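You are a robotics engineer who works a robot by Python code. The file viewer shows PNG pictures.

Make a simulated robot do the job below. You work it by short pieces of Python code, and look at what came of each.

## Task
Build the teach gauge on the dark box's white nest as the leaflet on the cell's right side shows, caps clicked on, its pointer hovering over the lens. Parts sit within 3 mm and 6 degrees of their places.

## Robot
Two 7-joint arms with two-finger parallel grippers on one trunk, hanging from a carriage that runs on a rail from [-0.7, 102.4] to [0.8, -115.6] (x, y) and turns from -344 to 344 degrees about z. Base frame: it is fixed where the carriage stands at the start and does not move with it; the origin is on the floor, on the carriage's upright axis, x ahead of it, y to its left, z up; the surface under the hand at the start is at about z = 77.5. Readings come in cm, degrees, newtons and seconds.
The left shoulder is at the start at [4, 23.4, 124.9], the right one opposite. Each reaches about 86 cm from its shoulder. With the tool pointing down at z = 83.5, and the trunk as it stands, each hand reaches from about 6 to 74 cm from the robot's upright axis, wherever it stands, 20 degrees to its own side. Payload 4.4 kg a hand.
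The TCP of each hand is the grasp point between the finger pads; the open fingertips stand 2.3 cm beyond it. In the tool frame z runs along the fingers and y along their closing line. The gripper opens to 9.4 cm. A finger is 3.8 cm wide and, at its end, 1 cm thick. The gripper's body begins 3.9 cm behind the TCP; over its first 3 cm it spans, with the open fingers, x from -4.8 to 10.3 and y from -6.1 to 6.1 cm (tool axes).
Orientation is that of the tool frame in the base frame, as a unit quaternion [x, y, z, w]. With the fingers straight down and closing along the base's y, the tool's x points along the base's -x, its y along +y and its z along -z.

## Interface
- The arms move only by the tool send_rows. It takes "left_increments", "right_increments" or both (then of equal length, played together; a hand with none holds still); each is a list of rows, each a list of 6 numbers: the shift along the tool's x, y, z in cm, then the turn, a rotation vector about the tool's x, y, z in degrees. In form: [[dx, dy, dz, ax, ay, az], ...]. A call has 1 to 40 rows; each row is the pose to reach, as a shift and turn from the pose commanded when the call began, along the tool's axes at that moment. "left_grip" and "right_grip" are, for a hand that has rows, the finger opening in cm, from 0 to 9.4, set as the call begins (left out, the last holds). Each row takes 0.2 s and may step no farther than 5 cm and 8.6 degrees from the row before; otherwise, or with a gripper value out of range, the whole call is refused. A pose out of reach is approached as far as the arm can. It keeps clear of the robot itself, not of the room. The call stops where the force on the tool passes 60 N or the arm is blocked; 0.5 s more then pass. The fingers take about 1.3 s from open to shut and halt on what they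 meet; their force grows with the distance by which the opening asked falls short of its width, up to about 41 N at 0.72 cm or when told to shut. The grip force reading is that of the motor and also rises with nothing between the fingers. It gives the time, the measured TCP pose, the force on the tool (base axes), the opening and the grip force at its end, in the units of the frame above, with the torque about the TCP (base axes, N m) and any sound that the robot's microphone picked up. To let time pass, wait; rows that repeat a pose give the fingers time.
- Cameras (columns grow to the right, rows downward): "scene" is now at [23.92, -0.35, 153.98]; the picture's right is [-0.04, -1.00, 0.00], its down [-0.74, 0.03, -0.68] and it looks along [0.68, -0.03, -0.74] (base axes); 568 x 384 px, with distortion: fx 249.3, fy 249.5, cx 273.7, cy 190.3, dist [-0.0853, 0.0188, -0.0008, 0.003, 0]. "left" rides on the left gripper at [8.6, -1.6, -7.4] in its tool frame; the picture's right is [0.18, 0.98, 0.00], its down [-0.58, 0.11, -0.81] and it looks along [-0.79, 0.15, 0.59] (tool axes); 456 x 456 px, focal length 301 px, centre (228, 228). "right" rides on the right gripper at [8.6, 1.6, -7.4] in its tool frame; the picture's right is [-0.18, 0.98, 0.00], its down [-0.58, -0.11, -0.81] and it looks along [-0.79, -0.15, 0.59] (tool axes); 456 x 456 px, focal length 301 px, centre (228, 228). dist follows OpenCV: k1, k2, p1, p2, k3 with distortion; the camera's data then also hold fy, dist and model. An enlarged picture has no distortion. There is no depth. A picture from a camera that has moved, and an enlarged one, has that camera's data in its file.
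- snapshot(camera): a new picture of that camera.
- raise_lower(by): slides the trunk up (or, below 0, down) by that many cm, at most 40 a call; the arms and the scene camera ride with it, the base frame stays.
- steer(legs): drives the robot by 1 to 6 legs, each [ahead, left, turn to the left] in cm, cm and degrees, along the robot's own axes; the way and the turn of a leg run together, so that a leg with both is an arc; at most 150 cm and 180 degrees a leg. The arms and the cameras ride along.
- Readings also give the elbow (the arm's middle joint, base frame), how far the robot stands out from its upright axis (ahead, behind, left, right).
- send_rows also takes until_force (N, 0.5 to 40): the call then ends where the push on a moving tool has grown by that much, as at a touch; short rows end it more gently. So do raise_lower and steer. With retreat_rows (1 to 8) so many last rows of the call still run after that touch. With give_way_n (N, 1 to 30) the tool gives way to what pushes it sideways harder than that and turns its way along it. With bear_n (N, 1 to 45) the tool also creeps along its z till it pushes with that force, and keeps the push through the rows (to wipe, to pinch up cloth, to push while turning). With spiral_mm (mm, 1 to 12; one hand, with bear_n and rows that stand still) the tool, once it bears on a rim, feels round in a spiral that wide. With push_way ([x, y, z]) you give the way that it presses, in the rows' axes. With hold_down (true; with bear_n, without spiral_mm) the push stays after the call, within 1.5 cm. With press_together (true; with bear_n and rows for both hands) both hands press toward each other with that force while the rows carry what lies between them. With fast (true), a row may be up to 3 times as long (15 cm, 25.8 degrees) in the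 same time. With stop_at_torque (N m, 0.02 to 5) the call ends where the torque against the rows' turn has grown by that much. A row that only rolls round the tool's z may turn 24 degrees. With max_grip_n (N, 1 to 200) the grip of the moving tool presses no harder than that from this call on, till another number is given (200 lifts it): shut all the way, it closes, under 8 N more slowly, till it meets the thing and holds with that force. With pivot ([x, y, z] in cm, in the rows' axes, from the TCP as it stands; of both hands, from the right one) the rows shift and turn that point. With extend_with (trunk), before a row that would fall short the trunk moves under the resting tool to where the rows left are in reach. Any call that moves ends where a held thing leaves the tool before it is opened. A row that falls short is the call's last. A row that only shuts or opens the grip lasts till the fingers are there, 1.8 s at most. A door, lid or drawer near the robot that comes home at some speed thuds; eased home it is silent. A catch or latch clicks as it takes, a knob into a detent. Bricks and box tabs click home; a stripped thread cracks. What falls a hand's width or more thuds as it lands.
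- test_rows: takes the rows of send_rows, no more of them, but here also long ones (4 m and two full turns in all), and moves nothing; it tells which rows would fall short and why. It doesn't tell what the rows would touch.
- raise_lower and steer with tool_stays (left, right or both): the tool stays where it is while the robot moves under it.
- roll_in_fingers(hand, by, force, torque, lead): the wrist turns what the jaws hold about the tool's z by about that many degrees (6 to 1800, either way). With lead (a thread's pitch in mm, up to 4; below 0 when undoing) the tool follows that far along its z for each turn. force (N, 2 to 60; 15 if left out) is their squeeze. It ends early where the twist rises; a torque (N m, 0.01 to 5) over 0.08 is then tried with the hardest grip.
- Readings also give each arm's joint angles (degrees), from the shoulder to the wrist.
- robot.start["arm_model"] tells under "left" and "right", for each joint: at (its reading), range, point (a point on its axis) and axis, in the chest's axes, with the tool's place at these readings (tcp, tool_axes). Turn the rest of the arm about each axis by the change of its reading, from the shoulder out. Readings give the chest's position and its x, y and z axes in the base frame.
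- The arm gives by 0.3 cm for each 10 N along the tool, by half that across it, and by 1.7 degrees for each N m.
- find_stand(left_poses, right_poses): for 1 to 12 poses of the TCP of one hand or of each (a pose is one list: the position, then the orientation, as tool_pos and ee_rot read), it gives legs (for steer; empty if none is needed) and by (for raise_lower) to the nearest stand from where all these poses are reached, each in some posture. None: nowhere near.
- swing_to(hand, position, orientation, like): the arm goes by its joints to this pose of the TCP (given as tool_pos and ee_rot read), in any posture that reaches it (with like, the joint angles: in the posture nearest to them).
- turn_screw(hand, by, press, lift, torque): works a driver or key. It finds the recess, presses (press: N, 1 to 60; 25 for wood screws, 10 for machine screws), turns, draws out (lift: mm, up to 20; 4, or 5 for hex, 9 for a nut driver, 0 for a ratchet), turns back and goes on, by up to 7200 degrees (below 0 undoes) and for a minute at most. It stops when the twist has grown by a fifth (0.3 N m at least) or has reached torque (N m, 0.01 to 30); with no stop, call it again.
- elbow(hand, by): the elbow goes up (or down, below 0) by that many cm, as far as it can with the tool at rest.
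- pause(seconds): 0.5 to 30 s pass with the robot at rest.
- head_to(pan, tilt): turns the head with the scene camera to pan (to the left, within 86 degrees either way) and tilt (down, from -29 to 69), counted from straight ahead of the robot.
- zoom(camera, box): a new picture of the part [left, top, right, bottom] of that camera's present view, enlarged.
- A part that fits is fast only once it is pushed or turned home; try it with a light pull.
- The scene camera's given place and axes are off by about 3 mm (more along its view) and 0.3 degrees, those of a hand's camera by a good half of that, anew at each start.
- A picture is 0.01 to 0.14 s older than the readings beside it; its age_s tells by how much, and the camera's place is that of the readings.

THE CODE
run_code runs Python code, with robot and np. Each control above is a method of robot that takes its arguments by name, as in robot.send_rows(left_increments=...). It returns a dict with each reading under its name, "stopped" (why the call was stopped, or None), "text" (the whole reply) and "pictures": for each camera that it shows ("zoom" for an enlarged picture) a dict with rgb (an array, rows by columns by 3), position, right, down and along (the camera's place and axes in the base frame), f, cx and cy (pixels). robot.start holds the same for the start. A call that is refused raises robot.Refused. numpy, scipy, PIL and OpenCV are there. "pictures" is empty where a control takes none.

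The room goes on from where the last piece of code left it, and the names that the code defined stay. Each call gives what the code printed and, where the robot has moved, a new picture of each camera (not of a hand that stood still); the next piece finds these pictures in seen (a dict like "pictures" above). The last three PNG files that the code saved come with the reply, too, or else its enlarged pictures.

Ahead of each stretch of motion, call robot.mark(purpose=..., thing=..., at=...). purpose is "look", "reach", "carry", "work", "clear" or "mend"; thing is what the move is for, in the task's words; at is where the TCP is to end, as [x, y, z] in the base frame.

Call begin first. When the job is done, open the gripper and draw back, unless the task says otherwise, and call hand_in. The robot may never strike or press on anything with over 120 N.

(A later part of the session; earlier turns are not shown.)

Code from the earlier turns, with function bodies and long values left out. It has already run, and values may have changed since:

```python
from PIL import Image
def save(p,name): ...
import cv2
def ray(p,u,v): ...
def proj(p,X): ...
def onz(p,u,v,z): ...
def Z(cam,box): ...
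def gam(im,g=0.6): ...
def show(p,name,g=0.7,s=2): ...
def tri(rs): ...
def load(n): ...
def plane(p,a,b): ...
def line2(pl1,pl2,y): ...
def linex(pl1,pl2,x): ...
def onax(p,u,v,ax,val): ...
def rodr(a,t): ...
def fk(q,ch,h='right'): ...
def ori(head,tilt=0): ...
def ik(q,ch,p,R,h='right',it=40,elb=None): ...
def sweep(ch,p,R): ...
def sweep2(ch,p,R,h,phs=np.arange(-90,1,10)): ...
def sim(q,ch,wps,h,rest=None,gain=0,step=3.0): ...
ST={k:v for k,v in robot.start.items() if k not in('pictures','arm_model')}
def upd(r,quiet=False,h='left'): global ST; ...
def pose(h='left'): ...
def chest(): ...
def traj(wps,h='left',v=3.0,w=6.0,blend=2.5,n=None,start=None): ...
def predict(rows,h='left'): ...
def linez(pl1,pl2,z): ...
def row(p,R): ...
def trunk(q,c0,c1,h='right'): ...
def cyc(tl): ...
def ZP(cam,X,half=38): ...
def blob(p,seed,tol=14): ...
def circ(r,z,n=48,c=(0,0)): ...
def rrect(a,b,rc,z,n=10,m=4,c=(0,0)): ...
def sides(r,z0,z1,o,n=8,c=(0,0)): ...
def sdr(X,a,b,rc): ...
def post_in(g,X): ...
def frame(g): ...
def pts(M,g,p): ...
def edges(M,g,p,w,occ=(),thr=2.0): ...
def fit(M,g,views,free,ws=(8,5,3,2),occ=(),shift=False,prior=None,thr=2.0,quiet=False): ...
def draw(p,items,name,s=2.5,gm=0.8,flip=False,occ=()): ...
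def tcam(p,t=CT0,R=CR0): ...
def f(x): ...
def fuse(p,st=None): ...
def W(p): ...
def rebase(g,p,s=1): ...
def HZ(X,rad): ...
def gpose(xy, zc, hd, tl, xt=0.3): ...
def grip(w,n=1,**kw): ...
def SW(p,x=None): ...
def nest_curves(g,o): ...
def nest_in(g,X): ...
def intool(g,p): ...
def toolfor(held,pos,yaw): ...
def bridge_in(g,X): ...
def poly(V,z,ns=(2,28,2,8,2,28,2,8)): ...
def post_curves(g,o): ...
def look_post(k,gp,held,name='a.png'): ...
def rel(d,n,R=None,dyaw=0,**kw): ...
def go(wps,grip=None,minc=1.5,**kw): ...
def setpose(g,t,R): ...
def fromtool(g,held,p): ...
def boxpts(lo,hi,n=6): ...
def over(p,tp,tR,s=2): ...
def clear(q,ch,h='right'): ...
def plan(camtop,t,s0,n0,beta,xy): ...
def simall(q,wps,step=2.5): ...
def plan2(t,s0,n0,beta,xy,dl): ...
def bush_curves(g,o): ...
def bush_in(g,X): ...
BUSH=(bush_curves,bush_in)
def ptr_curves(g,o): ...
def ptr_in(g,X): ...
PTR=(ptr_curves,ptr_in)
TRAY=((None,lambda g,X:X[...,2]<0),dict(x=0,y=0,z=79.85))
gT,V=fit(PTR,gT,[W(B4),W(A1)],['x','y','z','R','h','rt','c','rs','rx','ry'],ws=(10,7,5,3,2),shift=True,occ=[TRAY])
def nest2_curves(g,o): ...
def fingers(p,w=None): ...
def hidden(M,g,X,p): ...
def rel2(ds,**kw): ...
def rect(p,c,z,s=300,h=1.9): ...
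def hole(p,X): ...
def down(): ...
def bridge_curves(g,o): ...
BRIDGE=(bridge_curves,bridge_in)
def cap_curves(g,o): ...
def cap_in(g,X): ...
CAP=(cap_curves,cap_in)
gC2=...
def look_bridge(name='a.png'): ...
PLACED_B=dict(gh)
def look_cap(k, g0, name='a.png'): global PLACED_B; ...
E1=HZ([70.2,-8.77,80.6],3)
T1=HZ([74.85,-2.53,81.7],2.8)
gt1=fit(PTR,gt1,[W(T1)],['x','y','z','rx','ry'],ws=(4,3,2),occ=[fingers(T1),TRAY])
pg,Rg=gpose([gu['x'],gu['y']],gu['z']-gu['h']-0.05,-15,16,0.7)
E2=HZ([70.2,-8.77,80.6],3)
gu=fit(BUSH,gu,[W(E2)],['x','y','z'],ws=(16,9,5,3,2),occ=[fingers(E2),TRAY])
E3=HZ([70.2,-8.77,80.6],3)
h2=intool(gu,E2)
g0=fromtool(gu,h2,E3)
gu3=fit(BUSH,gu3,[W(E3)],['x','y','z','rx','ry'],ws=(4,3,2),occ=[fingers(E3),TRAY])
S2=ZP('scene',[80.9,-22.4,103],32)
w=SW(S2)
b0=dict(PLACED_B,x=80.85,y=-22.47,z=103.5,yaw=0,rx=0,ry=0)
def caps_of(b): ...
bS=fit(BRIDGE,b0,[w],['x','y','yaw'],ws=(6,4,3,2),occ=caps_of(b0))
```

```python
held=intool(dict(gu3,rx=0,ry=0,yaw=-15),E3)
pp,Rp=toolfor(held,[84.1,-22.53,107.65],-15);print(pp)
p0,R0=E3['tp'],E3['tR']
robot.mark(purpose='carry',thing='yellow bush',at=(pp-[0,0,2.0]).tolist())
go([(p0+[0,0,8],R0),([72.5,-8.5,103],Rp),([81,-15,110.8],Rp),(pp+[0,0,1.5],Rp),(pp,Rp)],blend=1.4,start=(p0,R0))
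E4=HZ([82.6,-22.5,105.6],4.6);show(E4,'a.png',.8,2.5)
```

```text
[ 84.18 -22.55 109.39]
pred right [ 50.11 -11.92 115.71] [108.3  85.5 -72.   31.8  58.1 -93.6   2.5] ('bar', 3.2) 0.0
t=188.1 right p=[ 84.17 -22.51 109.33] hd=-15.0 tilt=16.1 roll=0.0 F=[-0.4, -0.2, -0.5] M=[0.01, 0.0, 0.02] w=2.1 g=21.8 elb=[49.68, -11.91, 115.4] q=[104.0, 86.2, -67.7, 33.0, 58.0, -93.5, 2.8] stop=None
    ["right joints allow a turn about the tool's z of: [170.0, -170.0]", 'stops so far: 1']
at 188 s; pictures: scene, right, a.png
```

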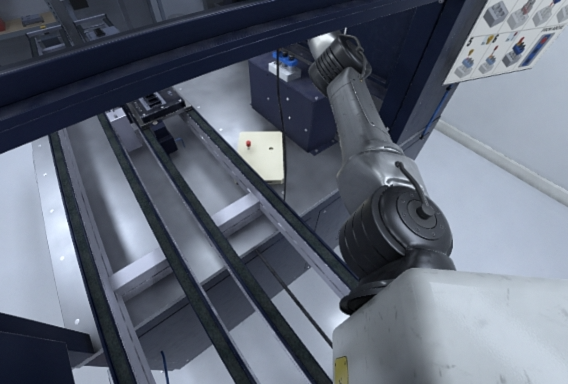

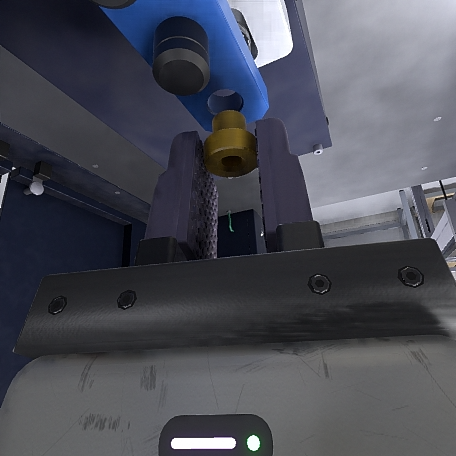

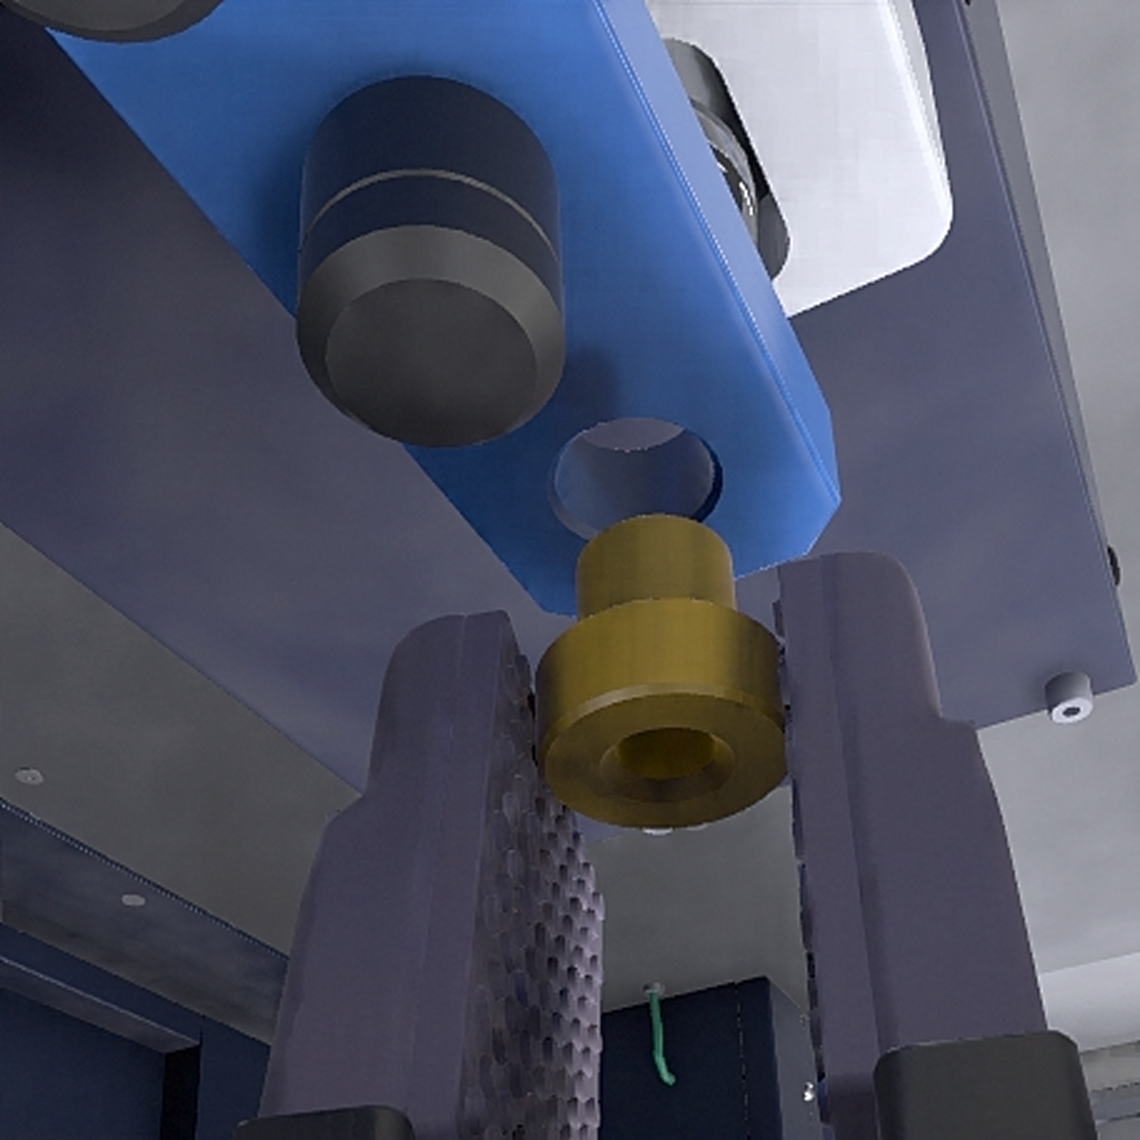

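```python
fg=fingers(E4)
gu4=fit(BUSH,fromtool(gu3,held,E4),[W(E4)],['hs','rs'],ws=(8,5,3),occ=[fg],thr=1.2)
gu4=fit(BUSH,gu4,[W(E4)],['x','y','z','rx','ry','hs','rs'],ws=(3,2),occ=[fg],thr=1.2)
b=dict(bS,x=80.85,y=-22.53)
cm=fit(CAP,caps_of(b)[0][1],[W(E4)],['x','y'],ws=(14,9,5,3),occ=[fg],thr=1.2)
cm=fit(CAP,cm,[W(E4)],['x','y','z'],ws=(3,2),occ=[fg],thr=1.2)
b.update(x=cm['x']-.03,y=cm['y'],z=cm['z']-1.22)
b=fit(BRIDGE,b,[W(E4)],['x','y','z','yaw'],ws=(6,4,3,2),occ=[fg,(BUSH,gu4)]+caps_of(b),thr=1.2)
t,R=frame(b);tu,Ru=frame(gu4);print('tip-hole',(tu+Ru@[0,0,-gu4['h']-gu4['hs']]-t-R@[3.25,0,1.2]).round(3).tolist(),intool(gu4,E4)[0])
b2=fit(BRIDGE,b,[W(E4)],['x','y','z','yaw','rx','ry'],ws=(3,2),occ=[fg,(BUSH,gu4)]+caps_of(b),thr=1.2)
t,R=frame(b2);print('tip-hole',(tu+Ru@[0,0,-gu4['h']-gu4['hs']]-t-R@[3.25,0,1.2]).round(3).tolist())
draw(W(E4),[(BUSH,gu4),(BRIDGE,b),(CAP,cm)],'a.png',occ=[fg])
```

```text
{'hs': 1.191, 'rs': 0.703} rms 0.52 n 164 
{'x': 84.148, 'y': -22.485, 'z': 107.586, 'rx': -0.069, 'ry': -0.517, 'hs': 1.211, 'rs': 0.707} rms 0.37 n 164 
{'x': 80.772, 'y': -22.622} rms 0.52 n 142 
{'x': 80.721, 'y': -22.585, 'z': 104.777} rms 0.33 n 141 
{'x': 80.676, 'y': -22.511, 'z': 103.535, 'yaw': -0.244} rms 0.34 n 107 
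tip-hole [0.241, 0.038, 0.794] [ 0.52 -0.01  1.68]
{'x': 80.667, 'y': -22.501, 'z': 103.553, 'yaw': -0.346, 'rx': 0.168, 'ry': 0.266} rms 0.36 n 109 
tip-hole [0.245, 0.037, 0.791]
at 188 s; pictures: a.png
```

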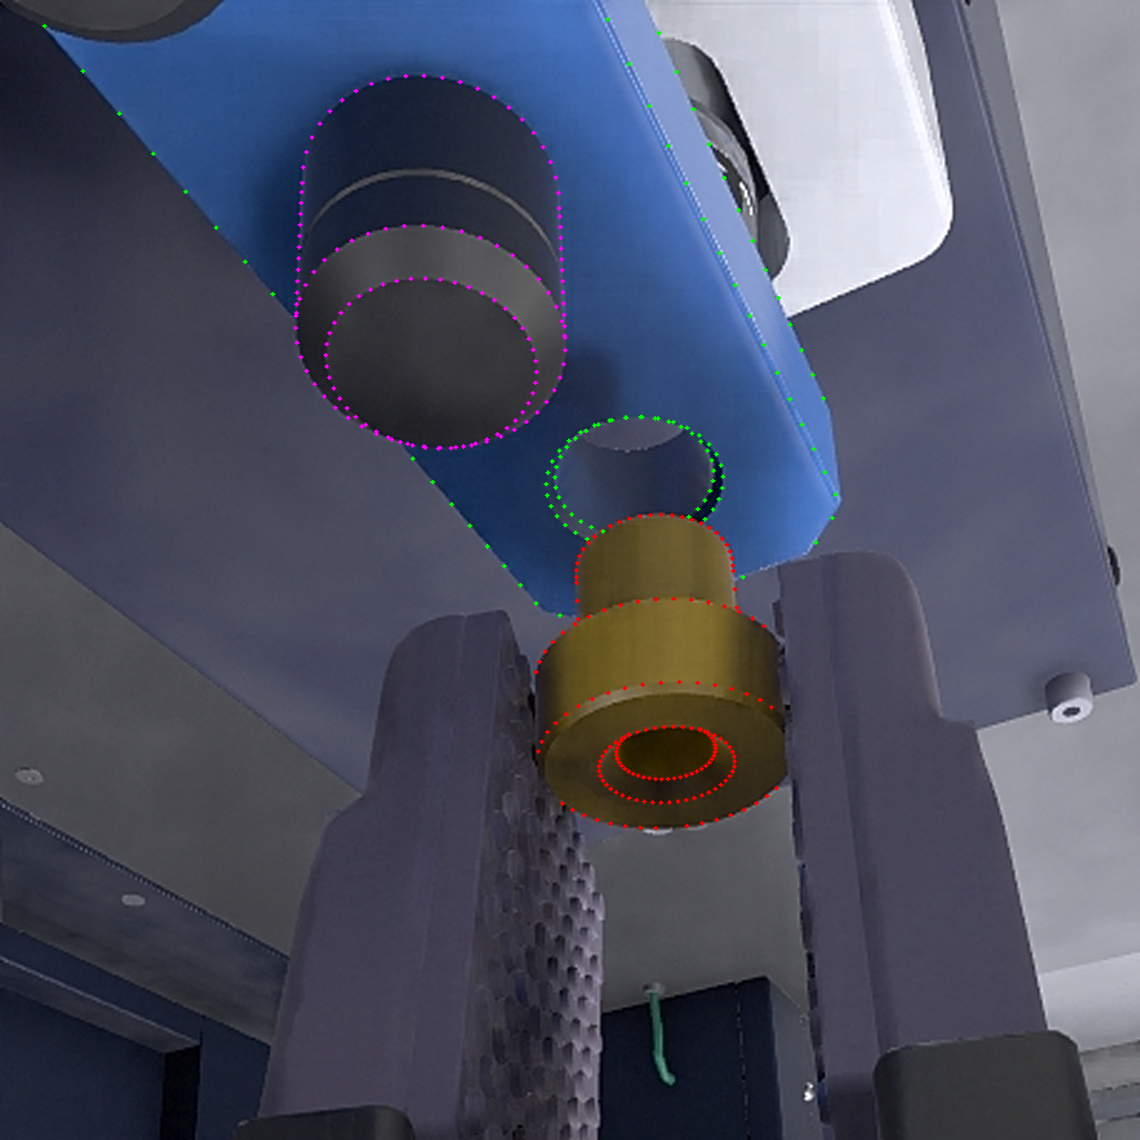

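```python
PLACED_B=b;held=intool(gu4,E4);cm_off=frame(cm)[0]-frame(b)[0]
def look_bush(name='a.png'):
    global PLACED_B
    G=HZ([82.6,-22.5,105.2],4.6);fg=fingers(G);b=dict(PLACED_B)
    c=fit(CAP,dict(cm,**dict(zip('xyz',frame(b)[0]+cm_off))),[W(G)],['x','y'],ws=(16,10,6,3),occ=[fg],thr=1.2,quiet=True)
    c=fit(CAP,c,[W(G)],['x','y','z'],ws=(3,2),occ=[fg],thr=1.2)
    b.update(dict(zip('xyz',frame(c)[0]-cm_off)))
    g=fit(BUSH,fromtool(gu4,held,G),[W(G)],['x','y','z','rx','ry'],ws=(5,3,2),occ=[fg,(BRIDGE,b),(CAP,c)],thr=1.2)
    tu,Ru=frame(g);t,R=frame(b);print('flange-hole by cap',(tu+Ru@[0,0,-g['h']]-t-R@[3.25,0,1.2]).round(3).tolist(),intool(g,G)[0])
    b=fit(BRIDGE,b,[W(G)],['x','y','z','yaw'],ws=(4,3,2),occ=[fg,(BUSH,g)]+caps_of(b),thr=1.2,prior=dict(x=.05,y=.05,z=.05,yaw=.5))
    t,R=frame(b);print('flange-hole',(tu+Ru@[0,0,-g['h']]-t-R@[3.25,0,1.2]).round(3).tolist())
    draw(W(G),[(BUSH,g),(BRIDGE,b),(CAP,c)],name,occ=[fg]);PLACED_B=b;return G,g
r=rel([-.23,-.04,-2.05],11,until_force=3)
E5,gu5=look_bush()
```

```text
t=191.1 right p=[ 83.98 -22.42 107.53] hd=-15.0 tilt=16.2 roll=0.0 F=[0.3, -0.8, 1.1] M=[-0.03, -0.01, -0.02] w=2.1 g=21.9 elb=[48.83, -13.46, 114.49] q=[99.3, 89.3, -70.1, 37.4, 64.5, -91.2, 5.8] stop=stopped in row 11 (right hand): the force on the tool changed by as much as was asked; the commanded pose now lies on the row's line, as far along as the tool got
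    ["right joints allow a turn about the tool's z of: [160.0, -170.0]", 'stops so far: 1', "stopped in row 11 (right hand): the force on the tool changed by as much as was asked; the commanded pose now lies on the row's line, as far along as the tool got"]
{'x': 80.731, 'y': -22.573, 'z': 104.748} rms 0.33 n 131 
{'x': 83.913, 'y': -22.489, 'z': 105.806, 'rx': -0.104, 'ry': -0.643} rms 0.44 n 135 
flange-hole by cap [-0.014, 0.022, 0.255] [ 0.52 -0.01  1.68]
{'x': 80.671, 'y': -22.509, 'z': 103.504, 'yaw': 0.325} rms 0.49 n 53 
flange-hole [0.002, -0.001, 0.257]
at 191 s; pictures: scene, right, a.png
```

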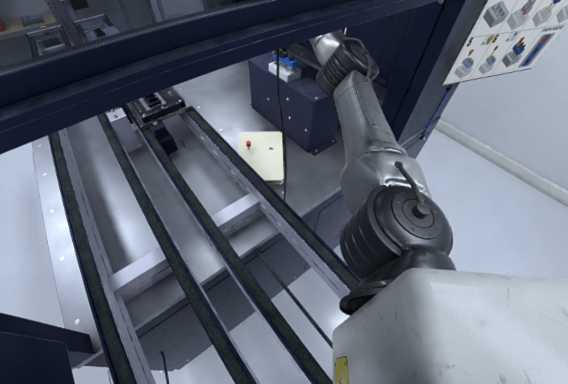

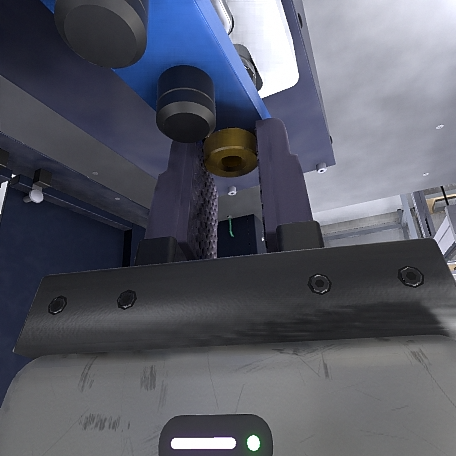

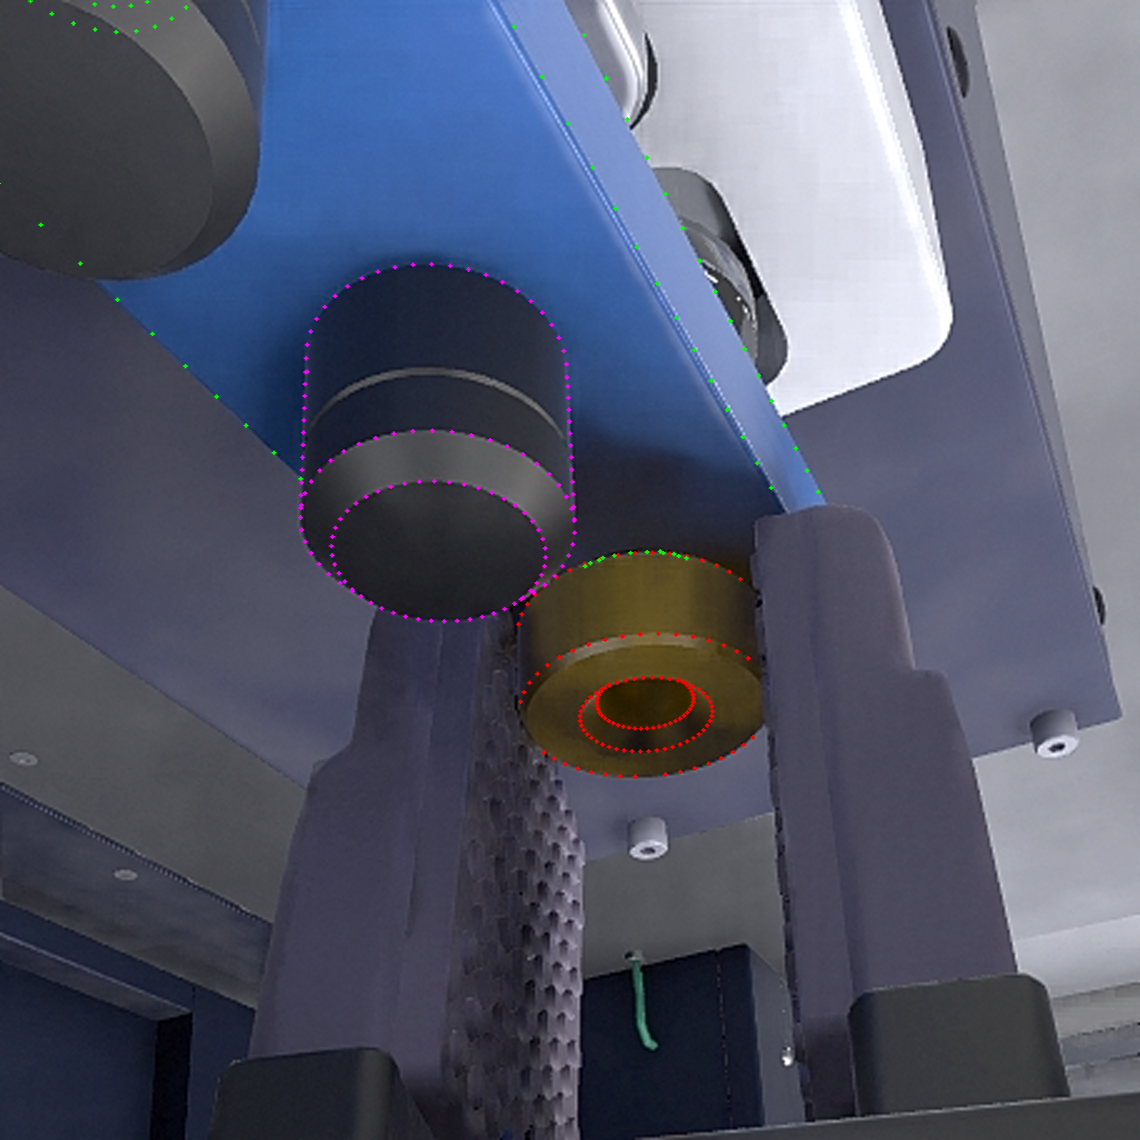

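```python
p0,R0=pose('right')
robot.mark(purpose='clear',thing='yellow bush',at=(p0+[-.3,0,3.5]).tolist())
grip(3.0)
G=HZ([82.6,-22.5,105.2],4.6);fg=fingers(G)
c=fit(CAP,dict(cm,**dict(zip('xyz',frame(PLACED_B)[0]+cm_off))),[W(G)],['x','y'],ws=(16,10,6,3),occ=[fg],thr=1.2,quiet=True);c=fit(CAP,c,[W(G)],['x','y','z'],ws=(3,2),occ=[fg],thr=1.2)
g=fromtool(gu4,held,G);g['z']-=.22
g=fit(BUSH,g,[W(G)],['z'],ws=(12,8,5),occ=[fg,(BRIDGE,PLACED_B),(CAP,c)],thr=1.2)
g=fit(BUSH,g,[W(G)],['x','y','z','rx','ry'],ws=(4,3,2),occ=[fg,(BRIDGE,dict(PLACED_B,z=PLACED_B['z']-.1)),(CAP,c)],thr=1.2)
print('bush top - cap bottom',frame(g)[0]-frame(c)[0]);gu6=g;cm6=c
draw(W(G),[(BUSH,g),(CAP,c)],'a.png',occ=[fg,(BRIDGE,dict(PLACED_B,z=PLACED_B['z']-.1))])
```

```text
t=191.9 right p=[ 83.83 -22.5  107.61] hd=-15.0 tilt=16.2 roll=0.0 F=[0.1, -0.5, 1.3] M=[0.01, 0.04, 0.02] w=3.0 g=0.3 elb=[48.83, -13.46, 114.49] q=[99.3, 89.2, -70.0, 37.2, 64.4, -91.2, 5.7] stop=None
    ['left_mean force: [0.11, -0.29, -0.15]', 'right_mean force: [0.67, 0.11, 1.82]', "right joints allow a turn about the tool's z of: [160.0, -170.0]", 'stops so far: 1']
{'x': 80.666, 'y': -22.484, 'z': 104.792} rms 0.36 n 130 
{'z': 105.679} rms 1.55 n 158 
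{'x': 83.837, 'y': -22.579, 'z': 105.612, 'rx': 0.306, 'ry': -0.072} rms 0.36 n 158 
bush top - cap bottom [ 3.17 -0.1   0.82]
at 192 s; pictures: scene, right, a.png
```

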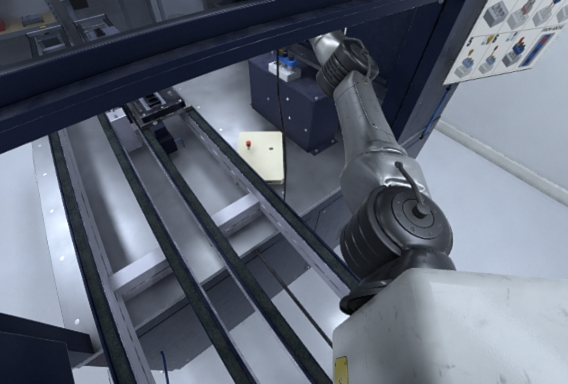

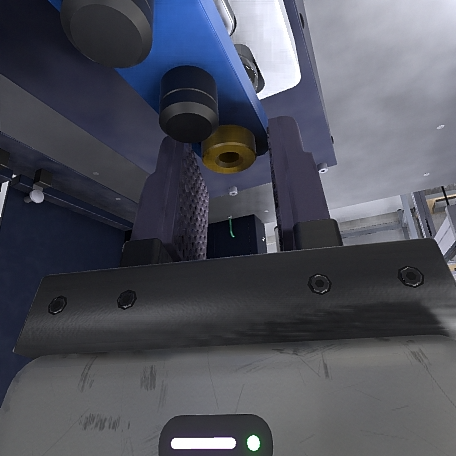

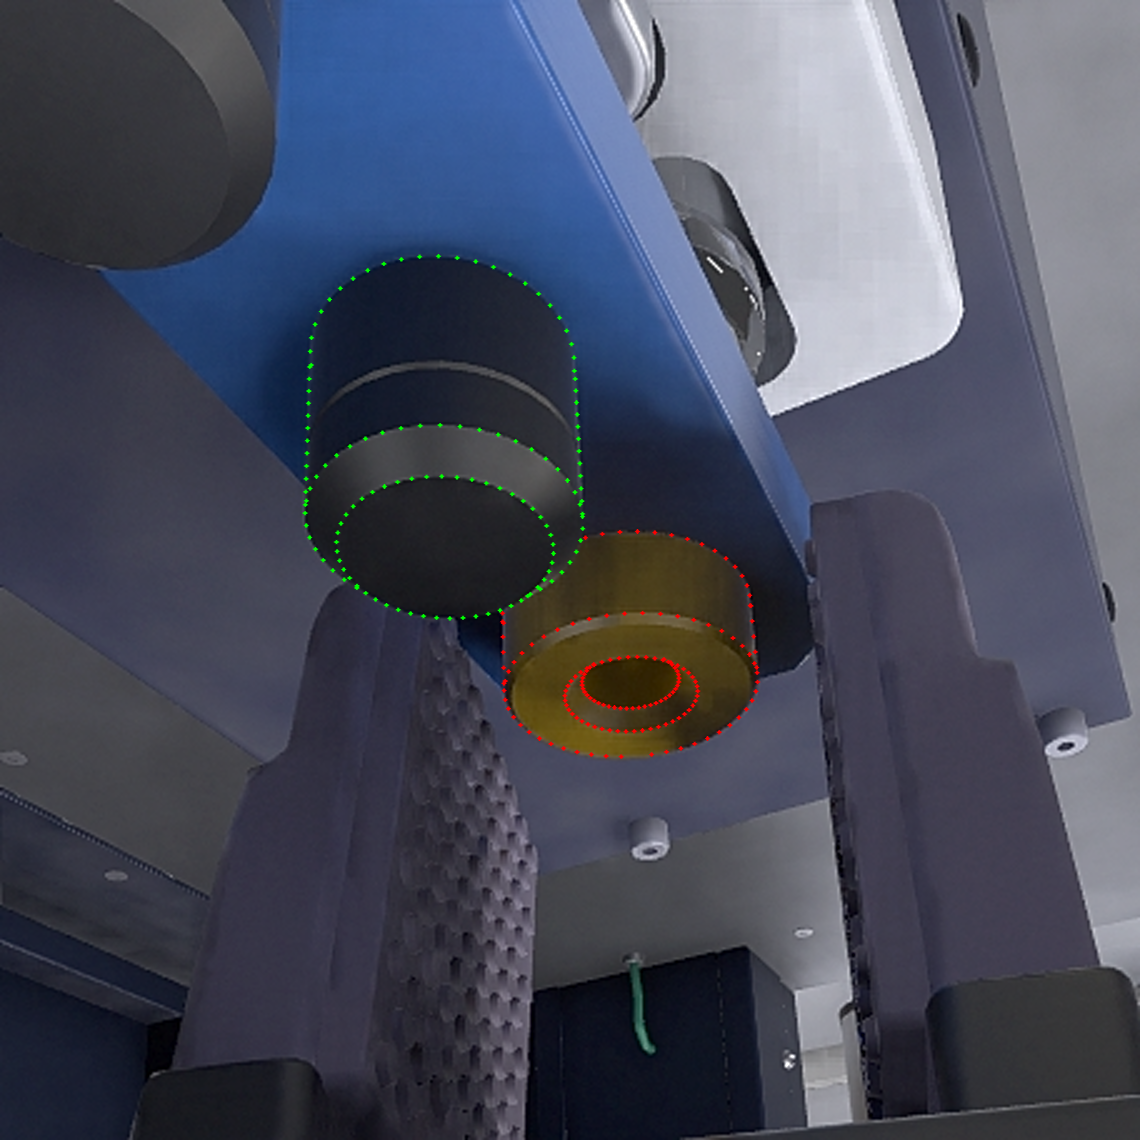

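```python
E6=G
p0,R0=pose('right')
pg,Rg=gpose([74.88,-2.52],83.13-1.57-0.08,0,20,0.3)
robot.mark(purpose='reach',thing='red pointer',at=pg.tolist())
go([(p0+[0,0,4.2],R0),([79,-12,110.3],ori(-8,19)),(pg+[0.3,-1,16],Rg),(pg+[0,0,2.4],Rg)],blend=1.3)
F1=HZ([74.85,-2.53,81.8],3)
gt=fit(PTR,gt1,[W(F1)],['x','y'],ws=(25,16,9,5,3,2),occ=[fingers(F1),TRAY])
gt=fit(PTR,gt,[W(F1)],['x','y','z','rx','ry'],ws=(4,3,2),occ=[fingers(F1),TRAY])
draw(W(F1),[(PTR,gt)],'a.png',occ=[fingers(F1),TRAY],s=2)
S2=ZP('scene',[80.9,-22.4,103],32);show(S2,'c.png',0.8,2)
```

```text
pred right [ 42.93 -19.46 112.46] [  87.6  102.5 -106.5   94.9   73.9  -56.3   45.7] ('bar', 3.4) 0.0
t=196.5 right p=[74.35 -2.57 86.58] hd=0.1 tilt=20.0 roll=-0.0 F=[-0.2, 0.4, 0.0] M=[0.02, 0.0, -0.01] w=3.0 g=0.1 elb=[42.55, -19.53, 112.22] q=[87.3, 102.5, -106.2, 95.0, 73.9, -56.4, 45.8] stop=None
    ["right joints allow a turn about the tool's z of: [130.0, -220.0]", 'stops so far: 1']
{'x': 74.754, 'y': -2.544} rms 0.59 n 139 
{'x': 74.88, 'y': -2.56, 'z': 83.027, 'rx': 1.248, 'ry': -1.932} rms 0.37 n 139
at 196 s; pictures: scene, right, a.png, c.png
```

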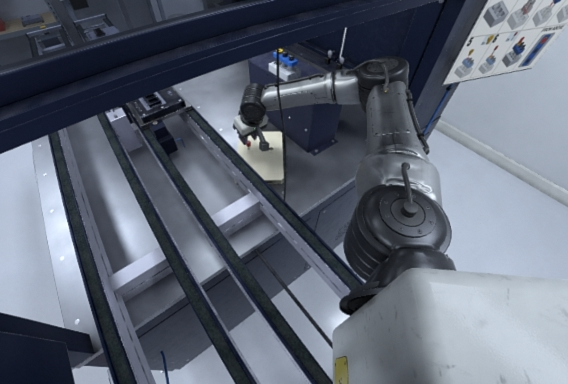

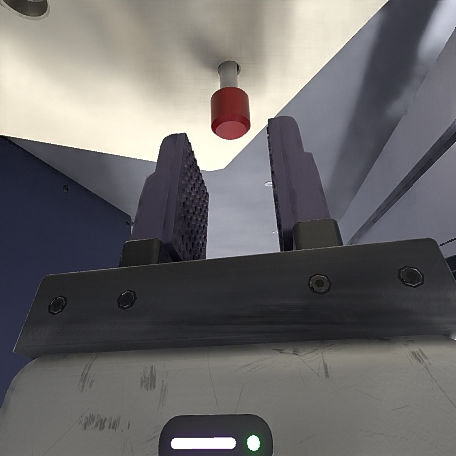

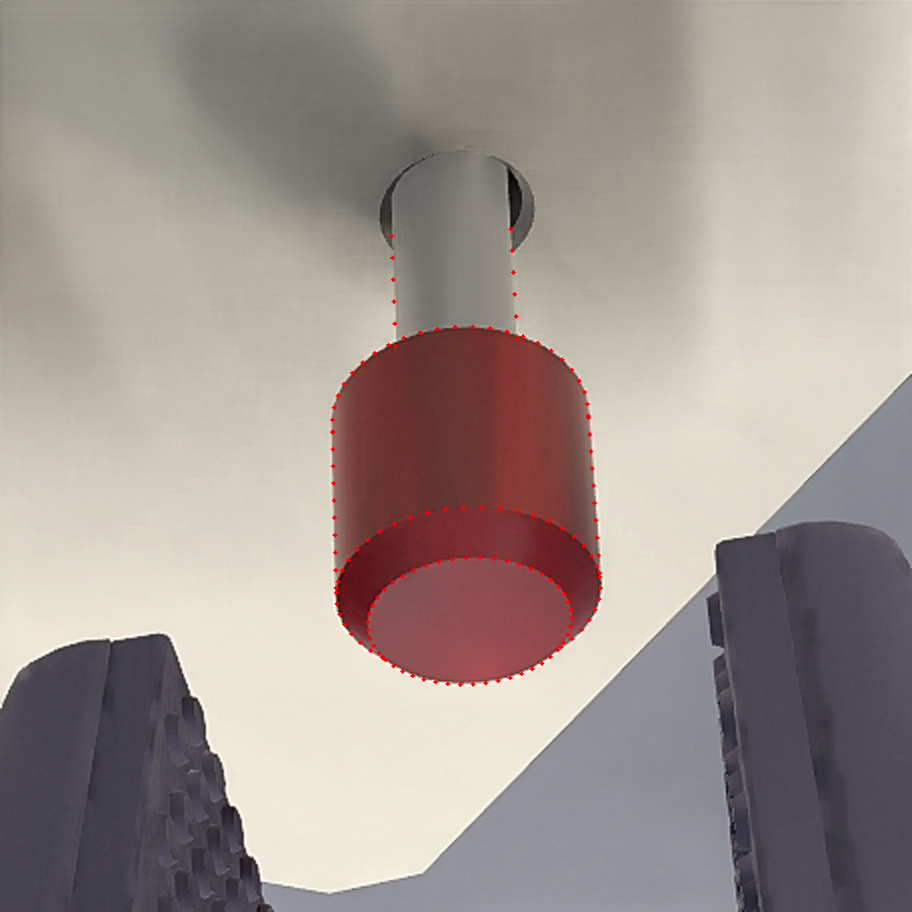

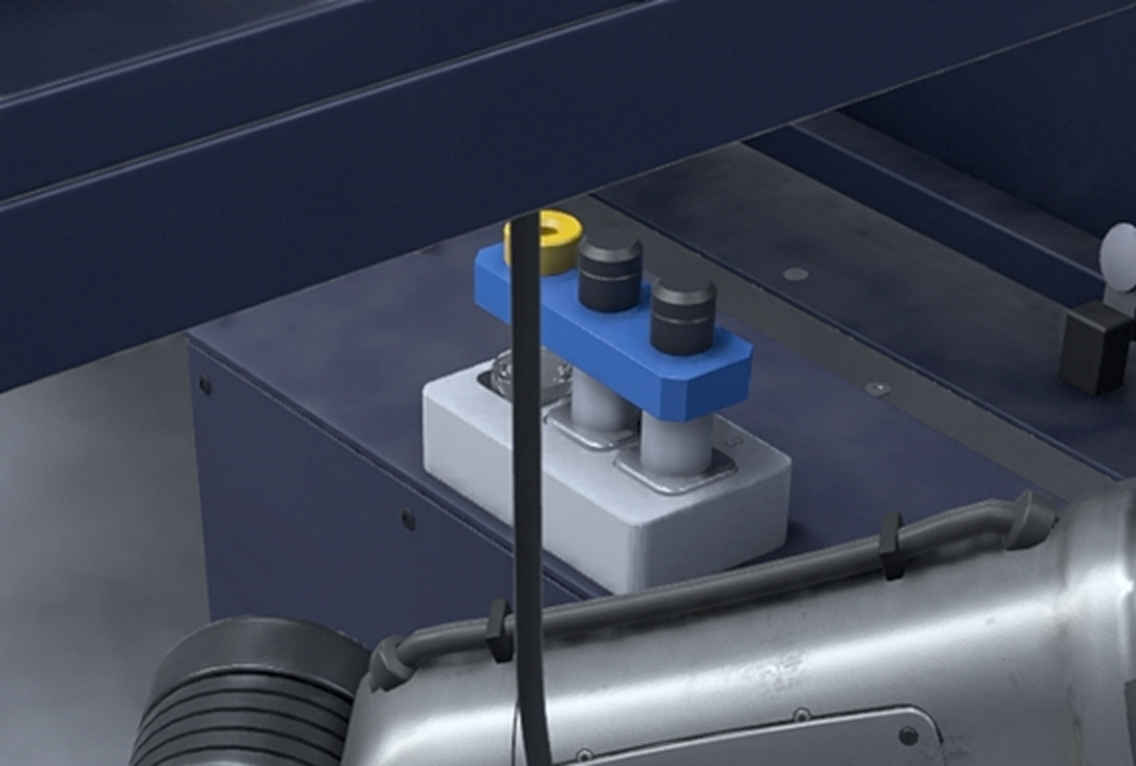

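```python
pg,Rg=gpose([gt['x']+.04,gt['y']+.07],gt['z']-1.57-0.06,0,20,0.3)
go([(pg,Rg)],grip=2.6,start=(F1['tp'],F1['tR']),n=6,until_force=4)
F2=HZ([74.85,-2.53,81.8],3)
gt=fit(PTR,gt,[W(F2)],['x','y'],ws=(20,14,9,5),occ=[fingers(F2),TRAY])
gt=fit(PTR,gt,[W(F2)],['x','y','z','rx','ry'],ws=(4,3,2),occ=[fingers(F2),TRAY])
print(intool(gt,F2)[0],'corner below top',(F2['tp']+F2['tR']@[1.9,0,2.3])[2]-gt['z'])
draw(W(F2),[(PTR,gt)],'a.png',occ=[fingers(F2),TRAY],s=2)
h_=intool(dict(gt,rx=0),F2);pp,Rp=toolfor(h_,[83.9,-22.62,105.6+1.57],-15)
simall(np.array(ST['right_joint angles']),[('mid',[75,-4,103],Rg),('out',[81,-14,113.5],Rp),('over',pp+[0,0,5.7],Rp),('pl',pp,Rp),('up',pp+[-1,0,4],Rp)])
```

```text
pred right [ 43.67 -18.86 112.35] [  86.1  100.9 -109.4   93.5   73.5  -52.    47.2] ('g_conv', 3.4) 0.0
t=198.0 right p=[74.59 -2.43 84.35] hd=0.1 tilt=20.0 roll=-0.0 F=[-0.4, -1.1, 0.7] M=[-0.01, -0.01, -0.01] w=2.63 g=0.1 elb=[43.43, -19.01, 111.99] q=[85.5, 100.9, -108.7, 93.5, 73.5, -52.2, 47.2] stop=None
    ["right joints allow a turn about the tool's z of: [120.0, -220.0]", 'stops so far: 1']
{'x': 75.222, 'y': -2.519} rms 1.07 n 137 
{'x': 75.018, 'y': -2.495, 'z': 83.14, 'rx': 1.313, 'ry': -1.718} rms 0.38 n 137 
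[-0.03 -0.02  1.33] corner below top -1.5712328286683572
   mid {'bar': 6.1} 0.0 [ 42. -20. 113.] [ 94. 105. -84.  95.  78. -83.  36.] -83
   out {'bar': 4.3} 0.0 [ 47. -16. 114.] [  99.   94.  -67.   63.   65. -101.   24.] -101
   over {'bar': 2.7} 0.0 [ 50. -12. 117.] [108.  85. -58.  35.  46. -99.   1.] -101
   pl {'bar': 3.5} 0.0 [ 48. -15. 115.] [ 94.  92. -66.  42.  65. -91.   8.] -97
   up {'bar': 4.0} 0.0 [ 48. -14. 115.] [ 99.  90. -59.  43.  56. -98.   6.] -98
at 198 s; pictures: scene, right, a.png
```

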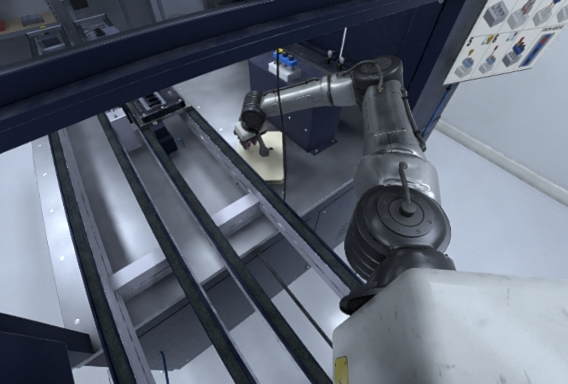

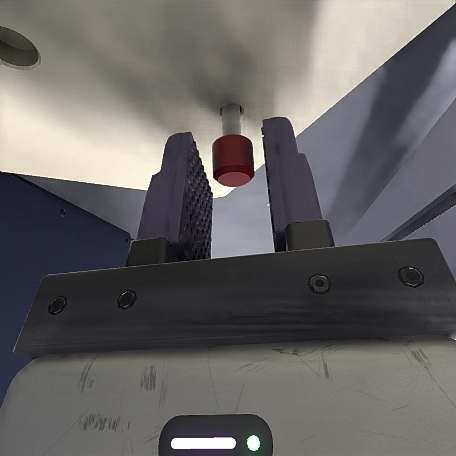

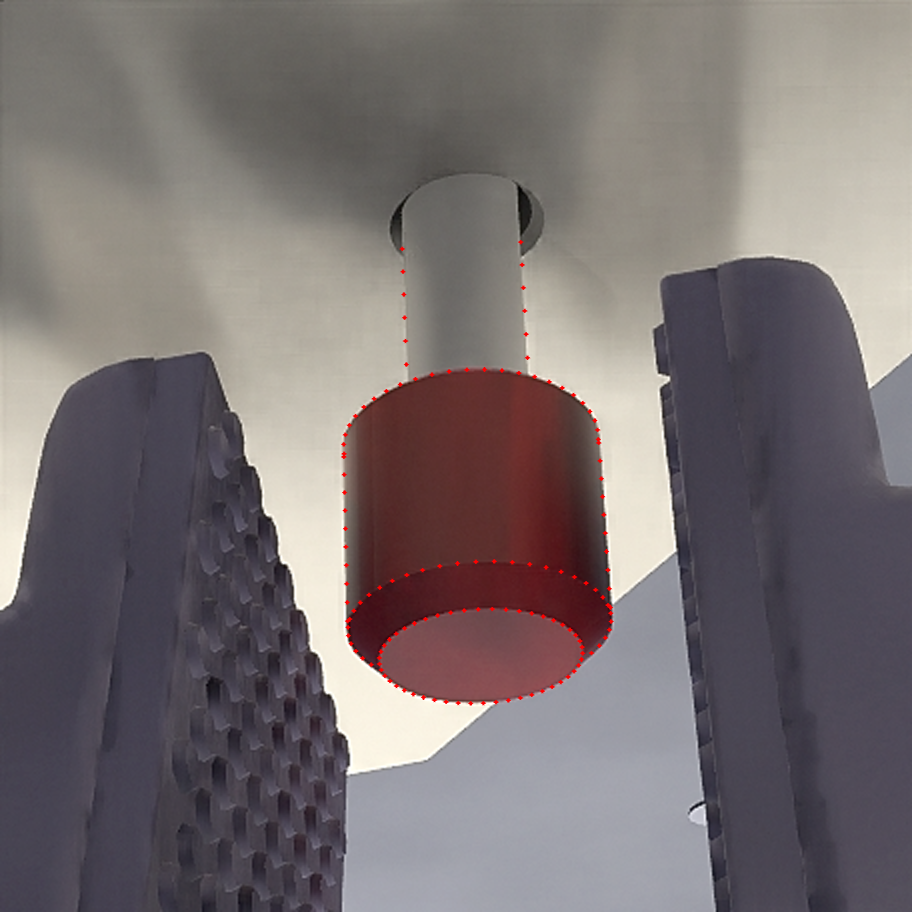

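```python
h2=intool(gt,F2)
grip(0,max_grip_n=25)
F3=HZ([74.85,-2.53,81.8],3)
gt3=fit(PTR,fromtool(gt,h2,F3),[W(F3)],['x','y','rx'],ws=(10,7,5),occ=[fingers(F3),TRAY])
gt3=fit(PTR,gt3,[W(F3)],['x','y','z','rx','ry'],ws=(4,3,2),occ=[fingers(F3),TRAY])
print(intool(gt3,F3)[0])
draw(W(F3),[(PTR,gt3)],'a.png',occ=[fingers(F3),TRAY],s=2)
```

```text
t=199.0 right p=[74.48 -2.34 84.33] hd=0.1 tilt=20.0 roll=-0.0 F=[-0.2, 0.1, 0.4] M=[0.0, 0.03, -0.02] w=1.57 g=22.3 elb=[43.89, -18.99, 112.11] q=[85.5, 100.8, -108.7, 93.4, 73.5, -52.3, 47.3] stop=None
    ['left_mean force: [-0.13, -0.02, -0.25]', 'right_mean force: [-0.08, -0.13, 0.29]', "right joints allow a turn about the tool's z of: [120.0, -220.0]", 'stops so far: 1']
{'x': 74.881, 'y': -2.393, 'rx': 0.324} rms 0.49 n 85 
{'x': 74.922, 'y': -2.398, 'z': 83.075, 'rx': 0.347, 'ry': -1.621} rms 0.28 n 84 
[ 0.01 -0.01  1.34]
at 199 s; pictures: scene, right, a.png
```

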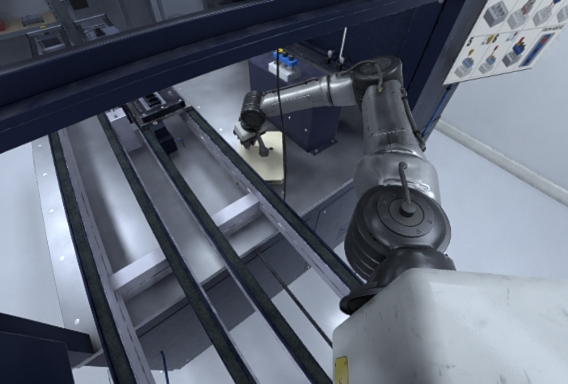

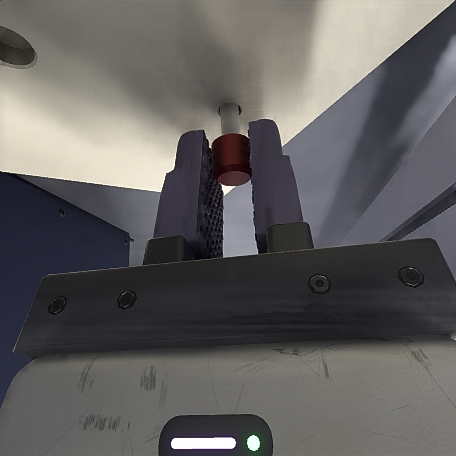

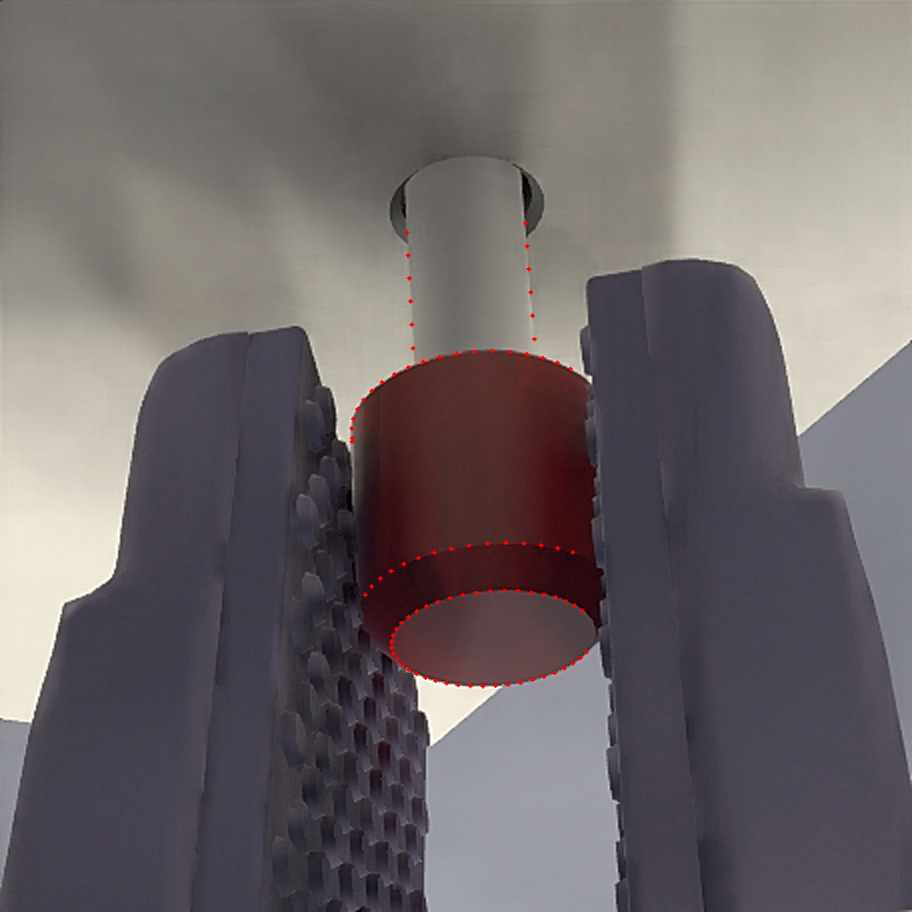

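```python
held=intool(dict(gt3,yaw=0),F3)
pp,Rp=toolfor(held,[83.88,-22.63,111.5],-15);print(pp,np.degrees(np.arcsin(-Rp[2,0])))
q=simall(np.array(ST['right_joint angles']),[('mid',[75.5,-4,103],Rp),('out',[81,-14,113.6],Rp),('over',pp+[0,0,.9],Rp)])
x,R,P,A=fk(q,chest());print(np.array(P).round(1))
ps=robot.start['pictures']['scene'];im=cv2.resize(gam(ps['rgb'],.6),None,fx=2.2,fy=2.2,interpolation=cv2.INTER_CUBIC)
Pq=np.vstack([np.linspace(P[3],P[5],12),np.linspace(P[5],x,10),[P[5]+[0,0,5]]])
for u in proj(ps,Pq): cv2.circle(im,(int(u[0]*2.2),int(u[1]*2.2)),4,(255,0,0),-1)
Image.fromarray(im).save('a.png')
```

```text
[ 83.48 -22.5  112.78] 18.419892025319843
   mid {'bar': 5.8} 0.0 [ 43. -19. 113.] [ 94. 102. -85.  93.  75. -88.  51.] -88
   out {'bar': 4.4} 0.0 [ 47. -16. 114.] [ 101.   94.  -68.   63.   65. -102.   24.] -102
   over {'bar': 2.9} 0.0 [ 50. -12. 116.] [108.  85. -61.  36.  49. -98.   2.] -101
[[ 14.3  15.  113.1]
 [ 19.6  10.  113.1]
 [ 28.2   2.8 113.4]
 [ 49.8 -12.1 116.3]
 [ 59.3 -16.7 119.1]
 [ 78.6 -21.1 129. ]
 [ 80.2 -21.6 123.8]]
at 199 s; pictures: a.png
```

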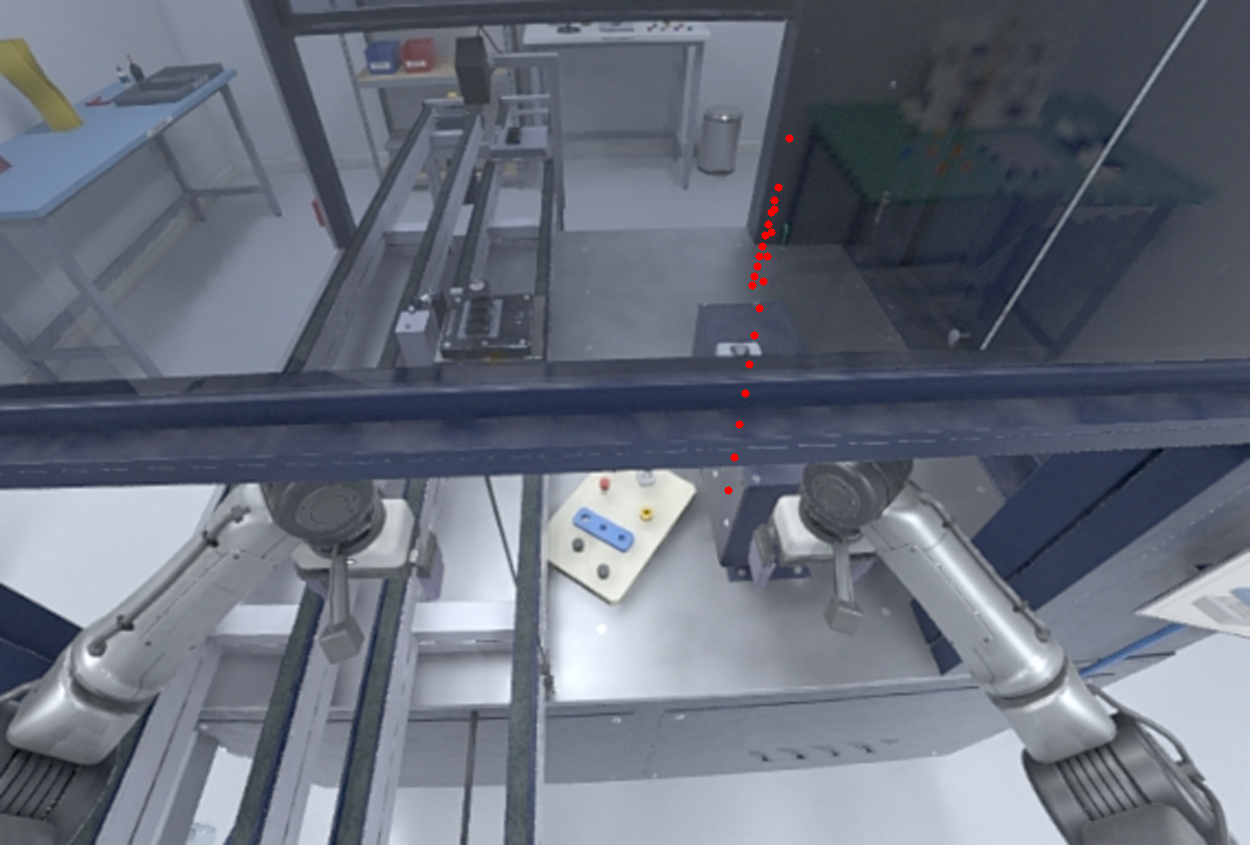

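```python
p0,R0=F3['tp'],F3['tR']
robot.mark(purpose='carry',thing='red pointer',at=(pp-[0,0,4.33]).tolist())
go([(p0+[0,0,9],R0),([76,-5,104],ori(-8,19)),([81.5,-15,113.6],Rp),(pp+[0,0,1.1],Rp),(pp,Rp)],blend=1.4,start=(p0,R0))
F4=HZ([83.2,-22.6,107.6],5.2);show(F4,'a.png',.8,2.5)
```

```text
pred right [ 49.51 -12.56 115.83] [105.1  86.7 -61.3  37.1  51.6 -97.1   2.9] ('g_conv', 3.2) 0.0
t=203.3 right p=[ 83.56 -22.71 112.6 ] hd=-15.0 tilt=18.1 roll=0.1 F=[0.5, -1.1, 0.1] M=[0.01, -0.02, 0.02] w=1.57 g=22.8 elb=[49.67, -12.46, 115.96] q=[103.9, 86.4, -59.0, 36.2, 50.8, -97.4, 2.4] stop=None
    ["right joints allow a turn about the tool's z of: [170.0, -170.0]", 'stops so far: 1']
at 203 s; pictures: scene, right, a.png
```

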